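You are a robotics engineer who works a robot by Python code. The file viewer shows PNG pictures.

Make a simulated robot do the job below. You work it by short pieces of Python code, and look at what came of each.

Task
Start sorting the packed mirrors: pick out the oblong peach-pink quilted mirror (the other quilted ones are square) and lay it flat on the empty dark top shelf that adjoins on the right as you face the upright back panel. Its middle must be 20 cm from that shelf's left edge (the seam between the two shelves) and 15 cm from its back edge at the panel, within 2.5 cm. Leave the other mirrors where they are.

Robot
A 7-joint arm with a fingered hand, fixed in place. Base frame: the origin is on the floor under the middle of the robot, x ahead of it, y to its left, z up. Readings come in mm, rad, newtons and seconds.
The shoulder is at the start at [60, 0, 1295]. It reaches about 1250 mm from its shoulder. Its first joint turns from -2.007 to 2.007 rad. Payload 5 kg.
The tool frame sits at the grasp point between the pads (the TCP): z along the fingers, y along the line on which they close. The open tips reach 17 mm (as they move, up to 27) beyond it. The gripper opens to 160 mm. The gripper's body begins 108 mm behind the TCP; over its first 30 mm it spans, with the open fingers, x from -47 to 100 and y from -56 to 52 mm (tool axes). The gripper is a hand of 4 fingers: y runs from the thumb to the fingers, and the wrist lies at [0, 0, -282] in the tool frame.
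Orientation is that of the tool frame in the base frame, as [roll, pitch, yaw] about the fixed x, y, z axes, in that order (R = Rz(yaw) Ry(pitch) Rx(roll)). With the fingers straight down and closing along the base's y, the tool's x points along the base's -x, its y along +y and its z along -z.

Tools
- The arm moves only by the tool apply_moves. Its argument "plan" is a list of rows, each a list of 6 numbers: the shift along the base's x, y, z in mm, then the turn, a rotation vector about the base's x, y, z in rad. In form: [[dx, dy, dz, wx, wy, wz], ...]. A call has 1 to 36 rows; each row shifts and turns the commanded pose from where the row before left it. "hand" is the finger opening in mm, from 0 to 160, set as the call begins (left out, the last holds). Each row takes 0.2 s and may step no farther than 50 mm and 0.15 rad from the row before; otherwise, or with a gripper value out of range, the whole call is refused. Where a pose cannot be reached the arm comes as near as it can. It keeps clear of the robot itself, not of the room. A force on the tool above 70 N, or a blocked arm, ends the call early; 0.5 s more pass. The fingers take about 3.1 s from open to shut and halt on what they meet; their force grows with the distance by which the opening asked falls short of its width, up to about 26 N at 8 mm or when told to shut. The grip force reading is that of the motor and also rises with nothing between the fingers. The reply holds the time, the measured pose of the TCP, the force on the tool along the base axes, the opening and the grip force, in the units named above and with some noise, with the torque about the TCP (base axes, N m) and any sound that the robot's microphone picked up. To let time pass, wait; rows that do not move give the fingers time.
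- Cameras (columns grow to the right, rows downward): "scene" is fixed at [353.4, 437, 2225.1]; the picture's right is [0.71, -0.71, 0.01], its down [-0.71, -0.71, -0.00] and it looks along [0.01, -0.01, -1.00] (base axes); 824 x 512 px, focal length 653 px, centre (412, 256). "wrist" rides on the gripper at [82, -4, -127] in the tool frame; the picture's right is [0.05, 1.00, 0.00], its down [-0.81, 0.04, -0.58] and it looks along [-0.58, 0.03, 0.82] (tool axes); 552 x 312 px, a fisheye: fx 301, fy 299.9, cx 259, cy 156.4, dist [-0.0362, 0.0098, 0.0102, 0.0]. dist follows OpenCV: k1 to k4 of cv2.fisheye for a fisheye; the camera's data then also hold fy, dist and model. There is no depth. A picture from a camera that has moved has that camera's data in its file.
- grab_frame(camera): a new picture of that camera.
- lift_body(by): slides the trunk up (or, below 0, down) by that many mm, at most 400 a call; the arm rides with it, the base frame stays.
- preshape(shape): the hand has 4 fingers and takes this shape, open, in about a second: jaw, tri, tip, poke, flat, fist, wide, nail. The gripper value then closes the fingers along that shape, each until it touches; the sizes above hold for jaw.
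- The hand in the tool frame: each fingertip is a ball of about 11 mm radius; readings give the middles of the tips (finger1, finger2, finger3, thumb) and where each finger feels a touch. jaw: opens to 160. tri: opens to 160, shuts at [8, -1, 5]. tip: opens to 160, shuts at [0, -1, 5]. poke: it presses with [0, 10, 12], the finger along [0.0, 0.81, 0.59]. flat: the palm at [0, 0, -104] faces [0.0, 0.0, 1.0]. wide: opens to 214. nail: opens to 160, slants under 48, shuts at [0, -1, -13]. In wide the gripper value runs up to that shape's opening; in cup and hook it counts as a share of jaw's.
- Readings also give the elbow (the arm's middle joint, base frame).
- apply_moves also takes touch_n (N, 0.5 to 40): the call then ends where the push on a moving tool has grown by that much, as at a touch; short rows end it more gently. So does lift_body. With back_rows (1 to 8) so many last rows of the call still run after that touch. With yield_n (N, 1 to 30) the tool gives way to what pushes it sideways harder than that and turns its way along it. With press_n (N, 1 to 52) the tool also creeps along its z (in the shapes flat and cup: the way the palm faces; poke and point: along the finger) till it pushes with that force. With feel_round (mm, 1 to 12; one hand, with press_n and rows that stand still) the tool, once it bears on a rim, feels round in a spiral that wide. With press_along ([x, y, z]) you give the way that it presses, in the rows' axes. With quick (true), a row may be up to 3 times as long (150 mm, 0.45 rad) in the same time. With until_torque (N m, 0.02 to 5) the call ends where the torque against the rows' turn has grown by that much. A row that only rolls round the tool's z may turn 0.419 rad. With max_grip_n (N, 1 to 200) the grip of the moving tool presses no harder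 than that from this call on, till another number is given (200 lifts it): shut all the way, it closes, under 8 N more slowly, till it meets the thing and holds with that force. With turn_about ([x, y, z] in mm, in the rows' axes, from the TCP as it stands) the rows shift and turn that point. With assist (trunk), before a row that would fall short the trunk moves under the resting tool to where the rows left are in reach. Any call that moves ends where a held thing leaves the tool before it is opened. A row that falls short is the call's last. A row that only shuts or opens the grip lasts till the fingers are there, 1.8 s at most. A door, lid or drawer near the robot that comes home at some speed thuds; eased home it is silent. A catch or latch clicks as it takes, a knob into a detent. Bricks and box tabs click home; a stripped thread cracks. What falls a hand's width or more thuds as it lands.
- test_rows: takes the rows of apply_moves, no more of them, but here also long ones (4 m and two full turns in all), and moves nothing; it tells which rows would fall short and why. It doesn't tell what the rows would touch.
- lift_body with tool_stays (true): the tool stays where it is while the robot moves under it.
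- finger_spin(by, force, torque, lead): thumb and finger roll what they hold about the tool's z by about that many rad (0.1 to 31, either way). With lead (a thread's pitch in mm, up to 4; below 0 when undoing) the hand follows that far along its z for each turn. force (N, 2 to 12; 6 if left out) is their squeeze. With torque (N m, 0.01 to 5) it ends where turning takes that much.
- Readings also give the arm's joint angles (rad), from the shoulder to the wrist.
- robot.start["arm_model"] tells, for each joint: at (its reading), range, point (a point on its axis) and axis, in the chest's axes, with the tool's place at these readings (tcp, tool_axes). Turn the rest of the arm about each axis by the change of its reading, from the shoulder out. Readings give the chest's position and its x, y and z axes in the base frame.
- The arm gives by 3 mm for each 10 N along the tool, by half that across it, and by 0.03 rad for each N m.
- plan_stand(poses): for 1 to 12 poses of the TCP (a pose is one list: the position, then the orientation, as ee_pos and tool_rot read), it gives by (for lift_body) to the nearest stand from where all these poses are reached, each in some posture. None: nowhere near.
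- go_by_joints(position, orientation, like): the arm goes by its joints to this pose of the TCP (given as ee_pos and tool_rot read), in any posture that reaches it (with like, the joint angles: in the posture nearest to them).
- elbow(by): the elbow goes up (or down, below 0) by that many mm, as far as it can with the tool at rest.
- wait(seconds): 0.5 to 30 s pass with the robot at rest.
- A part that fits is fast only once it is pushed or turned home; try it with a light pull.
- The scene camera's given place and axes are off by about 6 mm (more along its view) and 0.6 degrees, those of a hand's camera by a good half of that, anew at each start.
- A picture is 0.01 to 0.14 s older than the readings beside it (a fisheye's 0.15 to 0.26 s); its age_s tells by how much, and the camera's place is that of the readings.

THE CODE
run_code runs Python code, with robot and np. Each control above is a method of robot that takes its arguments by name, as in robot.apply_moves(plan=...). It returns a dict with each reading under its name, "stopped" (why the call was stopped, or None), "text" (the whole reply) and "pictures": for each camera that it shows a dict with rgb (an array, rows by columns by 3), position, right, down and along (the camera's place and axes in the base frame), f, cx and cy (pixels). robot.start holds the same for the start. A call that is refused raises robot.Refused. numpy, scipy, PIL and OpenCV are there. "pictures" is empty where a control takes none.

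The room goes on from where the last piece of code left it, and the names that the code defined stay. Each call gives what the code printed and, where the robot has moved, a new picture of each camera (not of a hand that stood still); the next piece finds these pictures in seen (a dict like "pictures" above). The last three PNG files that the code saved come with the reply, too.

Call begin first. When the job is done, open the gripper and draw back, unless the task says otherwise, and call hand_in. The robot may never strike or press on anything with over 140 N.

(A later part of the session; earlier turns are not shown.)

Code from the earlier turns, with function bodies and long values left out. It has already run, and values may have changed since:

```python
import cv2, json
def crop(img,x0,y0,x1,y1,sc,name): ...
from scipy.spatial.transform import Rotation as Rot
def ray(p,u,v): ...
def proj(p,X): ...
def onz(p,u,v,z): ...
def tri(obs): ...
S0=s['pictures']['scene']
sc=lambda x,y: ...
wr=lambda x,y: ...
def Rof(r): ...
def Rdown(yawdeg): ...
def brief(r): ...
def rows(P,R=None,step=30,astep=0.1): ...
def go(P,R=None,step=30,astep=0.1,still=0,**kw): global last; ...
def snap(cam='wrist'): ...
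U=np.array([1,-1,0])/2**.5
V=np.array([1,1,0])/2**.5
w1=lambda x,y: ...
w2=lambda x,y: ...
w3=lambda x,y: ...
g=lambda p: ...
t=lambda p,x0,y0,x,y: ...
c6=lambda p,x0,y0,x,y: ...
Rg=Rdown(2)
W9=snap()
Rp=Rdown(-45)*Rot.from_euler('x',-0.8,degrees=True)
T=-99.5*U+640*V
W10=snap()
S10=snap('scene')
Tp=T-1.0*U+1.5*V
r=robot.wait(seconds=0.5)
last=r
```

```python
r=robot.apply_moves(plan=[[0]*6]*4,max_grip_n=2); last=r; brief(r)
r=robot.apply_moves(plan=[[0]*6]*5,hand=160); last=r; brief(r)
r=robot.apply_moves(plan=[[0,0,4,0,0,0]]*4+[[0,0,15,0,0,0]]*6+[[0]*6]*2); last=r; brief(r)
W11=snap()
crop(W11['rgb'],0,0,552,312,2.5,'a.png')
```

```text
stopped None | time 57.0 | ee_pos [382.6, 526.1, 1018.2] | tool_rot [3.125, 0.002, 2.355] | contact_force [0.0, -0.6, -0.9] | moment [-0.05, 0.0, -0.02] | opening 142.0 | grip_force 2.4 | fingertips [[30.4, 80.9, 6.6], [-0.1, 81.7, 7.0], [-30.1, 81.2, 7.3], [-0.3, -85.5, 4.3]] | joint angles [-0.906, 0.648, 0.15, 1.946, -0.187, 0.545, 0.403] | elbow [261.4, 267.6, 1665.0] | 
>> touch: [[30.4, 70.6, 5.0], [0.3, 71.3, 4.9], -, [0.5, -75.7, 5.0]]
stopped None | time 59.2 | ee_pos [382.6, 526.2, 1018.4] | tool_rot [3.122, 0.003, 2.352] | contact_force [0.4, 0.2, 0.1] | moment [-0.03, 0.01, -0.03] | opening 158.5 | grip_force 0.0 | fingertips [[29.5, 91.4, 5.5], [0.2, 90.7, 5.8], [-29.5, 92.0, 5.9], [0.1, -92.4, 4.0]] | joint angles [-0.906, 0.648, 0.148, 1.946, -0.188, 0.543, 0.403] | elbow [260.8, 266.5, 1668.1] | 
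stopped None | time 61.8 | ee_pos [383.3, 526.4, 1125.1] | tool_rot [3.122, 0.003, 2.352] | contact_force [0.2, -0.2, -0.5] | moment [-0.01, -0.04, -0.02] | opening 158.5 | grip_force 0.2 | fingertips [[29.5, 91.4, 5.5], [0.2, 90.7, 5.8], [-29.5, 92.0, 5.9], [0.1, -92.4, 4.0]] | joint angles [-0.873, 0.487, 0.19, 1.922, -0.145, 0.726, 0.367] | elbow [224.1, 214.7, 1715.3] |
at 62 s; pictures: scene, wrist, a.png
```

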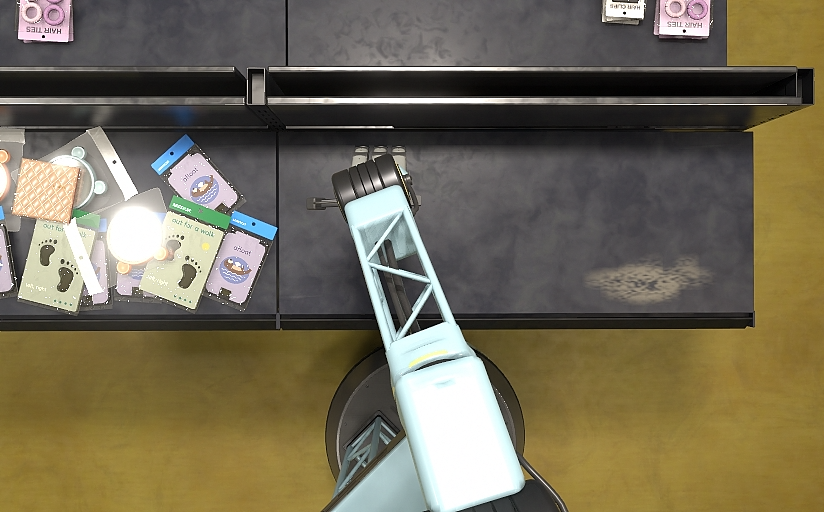

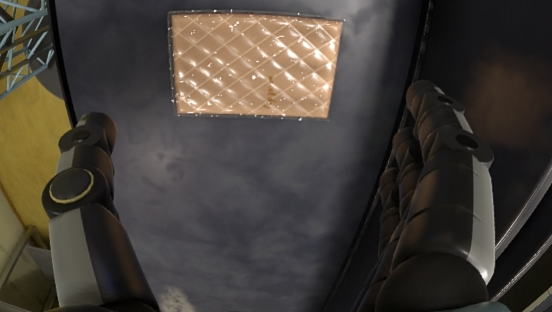

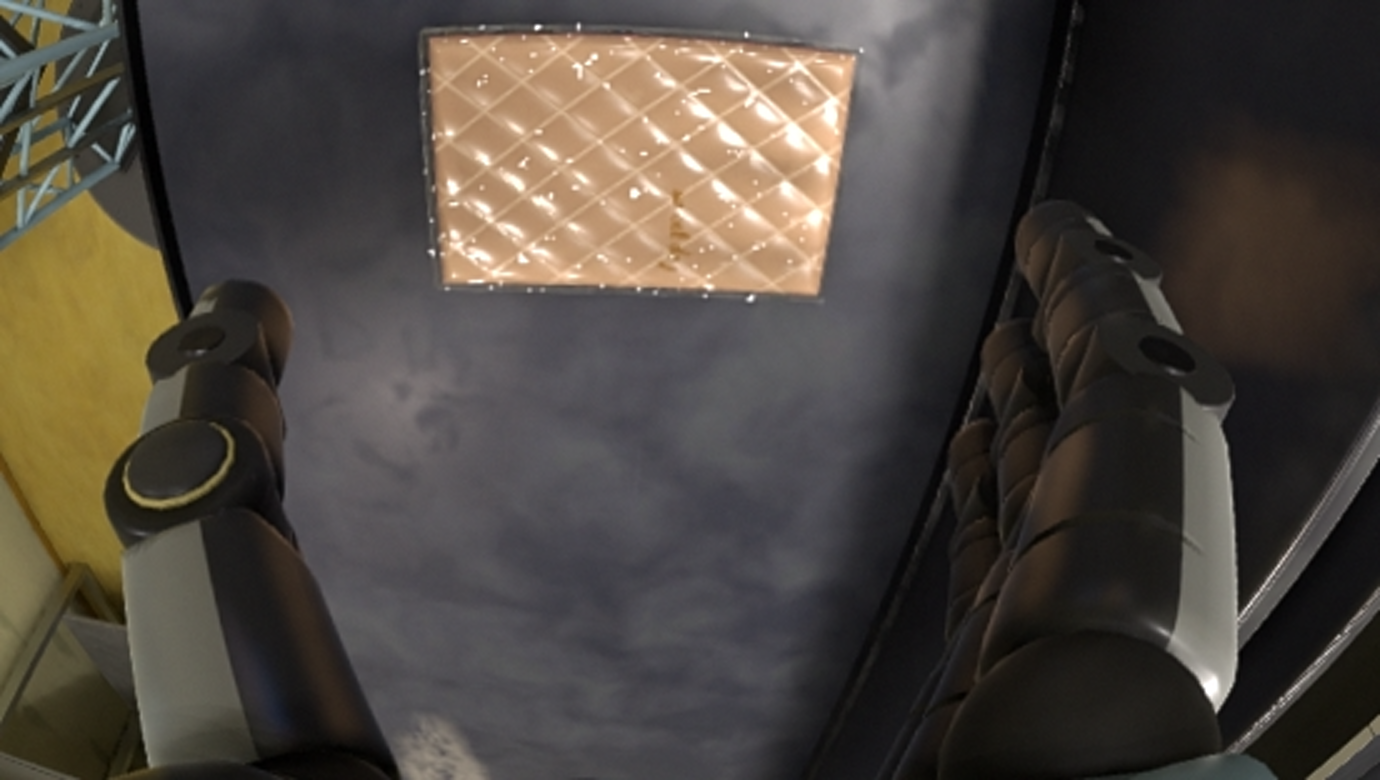

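```python
Pb=200*U+540*V+[0,0,1260]
tr=robot.test_rows(plan=rows(Pb,Rdown(-45)))['text'];print(tr)
if tr.startswith('every'): go(Pb,Rdown(-45),still=2)
S12=snap('scene')
cs=np.array([onz(W11,x/2.5-.3,y/2.5-.3,1007) for x,y in [(429,38),(856,56),(818,296),(443,284)]])
c=cs.mean(0);print('wrist: from seam',c@U+299.5,'from back',790-c@V, 'sides',np.linalg.norm(cs-np.roll(cs,1,0),axis=1))
im=S12['rgb'].astype(int)
m=((im[...,0]>180)&(im[...,0]-im[...,2]>25)).astype(np.uint8);m[:140]=0;m[290:]=0;m[:,:300]=0;m[:,460:]=0
m=cv2.morphologyEx(m,cv2.MORPH_CLOSE,np.ones((7,7),np.uint8))
cnt=max(cv2.findContours(m,cv2.RETR_EXTERNAL,cv2.CHAIN_APPROX_NONE)[0],key=cv2.contourArea)
rc=cv2.minAreaRect(cnt);print(rc)
c=onz(S12,*rc[0],1007);print('scene: from seam',c@U+297.7,'from back',796.2-c@V)
crop(S12['rgb'],0,90,480,340,3,'b.png')
crop(S0['rgb'],0,90,480,340,3,'a.png')
```

```text
every row is in reach
fingertips at the last pose, as now bent (base frame): [[566.0, 326.0, 1253.0], [587.0, 305.0, 1253.0], [608.0, 284.0, 1253.0], [457.0, 175.0, 1255.0]]
stopped None | time 64.9 | ee_pos [521.2, 240.9, 1259.0] | tool_rot [3.141, -0.003, 2.354] | contact_force [1.0, 0.1, 1.0] | moment [0.03, -0.02, -0.02] | opening 158.5 | grip_force 0.1 | fingertips [[29.5, 91.4, 5.5], [0.2, 90.7, 5.8], [-29.5, 92.0, 5.9], [0.1, -92.4, 4.0]] | joint angles [-0.38, 0.166, 0.11, 2.046, -0.021, 0.93, -0.283] | elbow [173.3, 51.9, 1781.3] | 
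wrist: from seam 196.3071095933792 from back 148.90333851299374 sides [ 92.6 140.4  92.5 140.6]
((382.0, 211.0), (76.0, 50.0), 90.0)
scene: from seam 196.3072387086886 from back 150.5728941153676
at 65 s; pictures: scene, wrist, b.png, a.png
```

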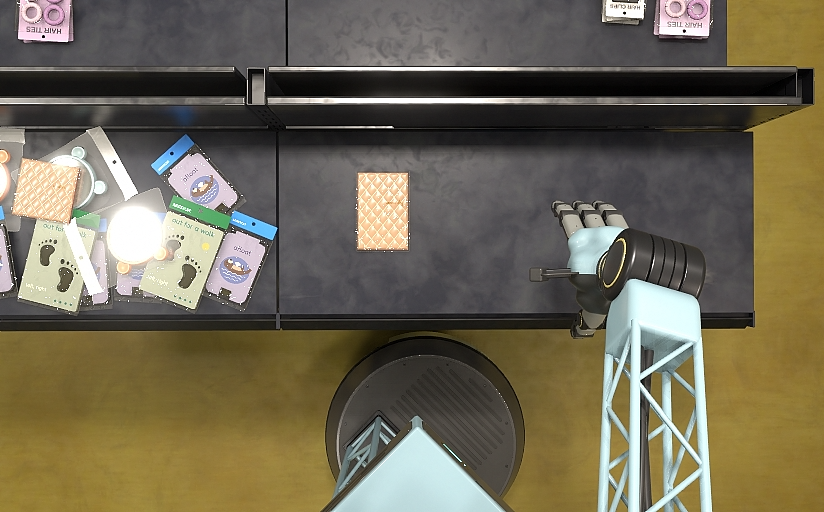

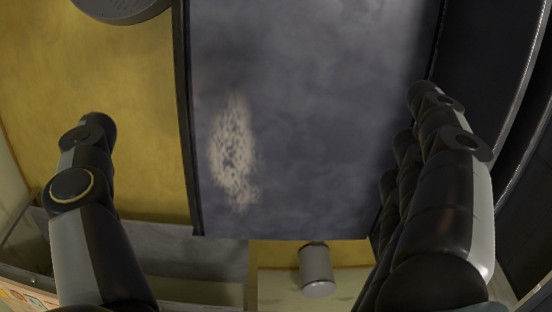

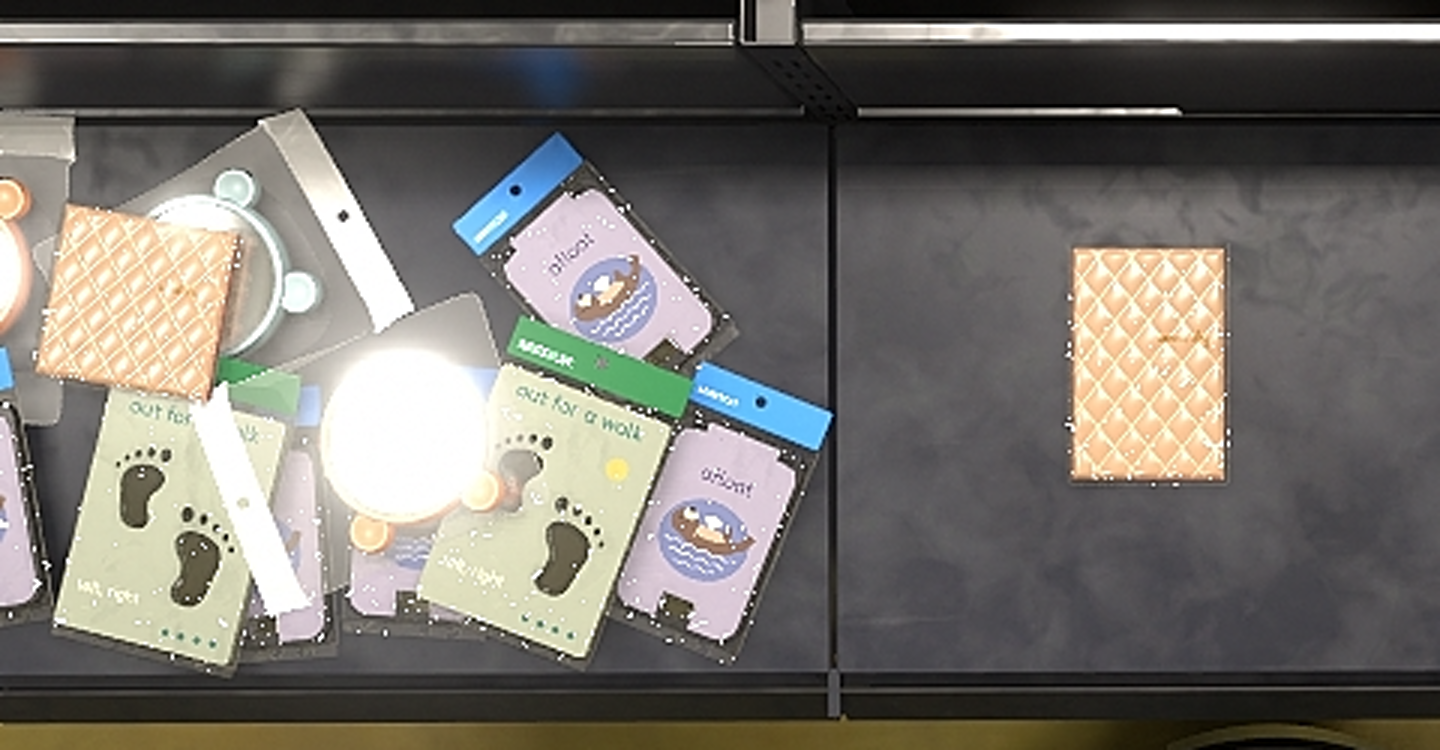

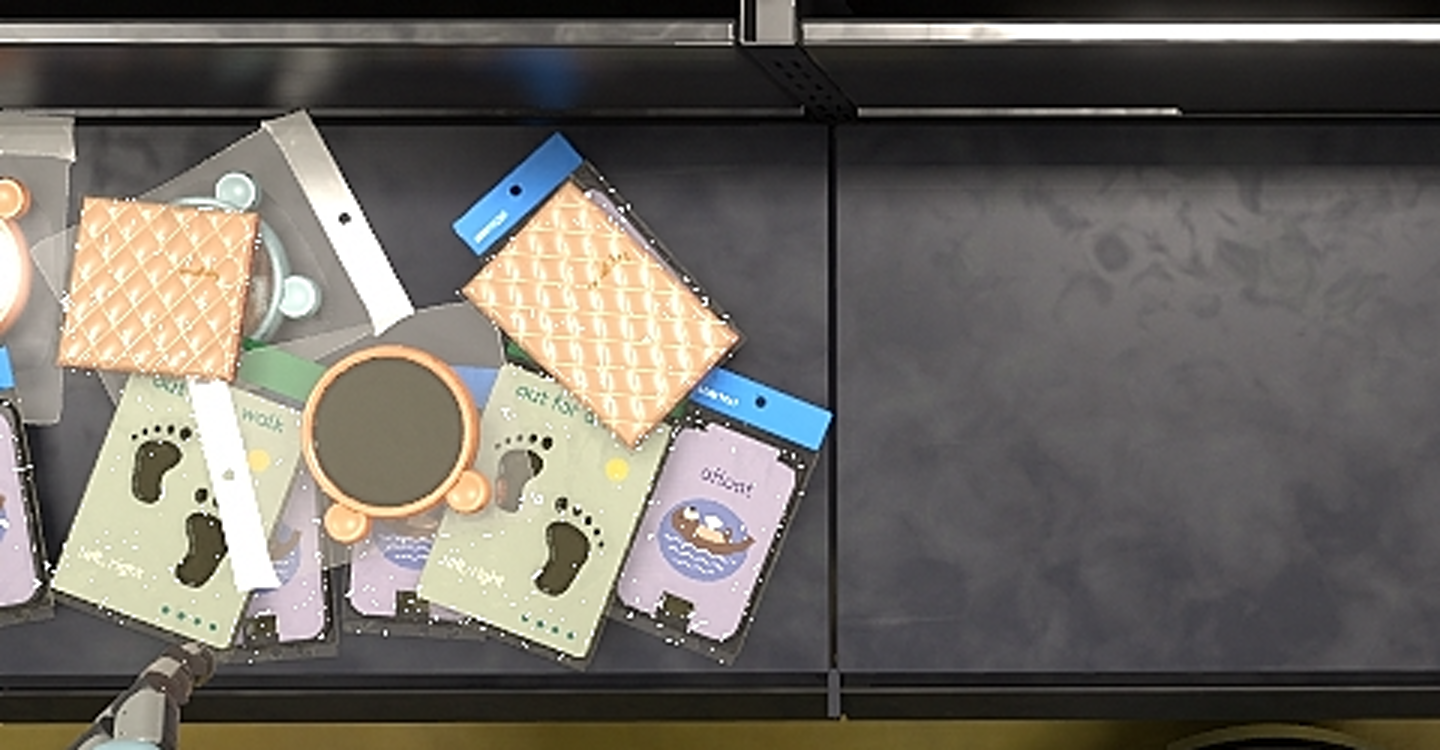

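Request:
hand_in()

```text
Handed in.
```

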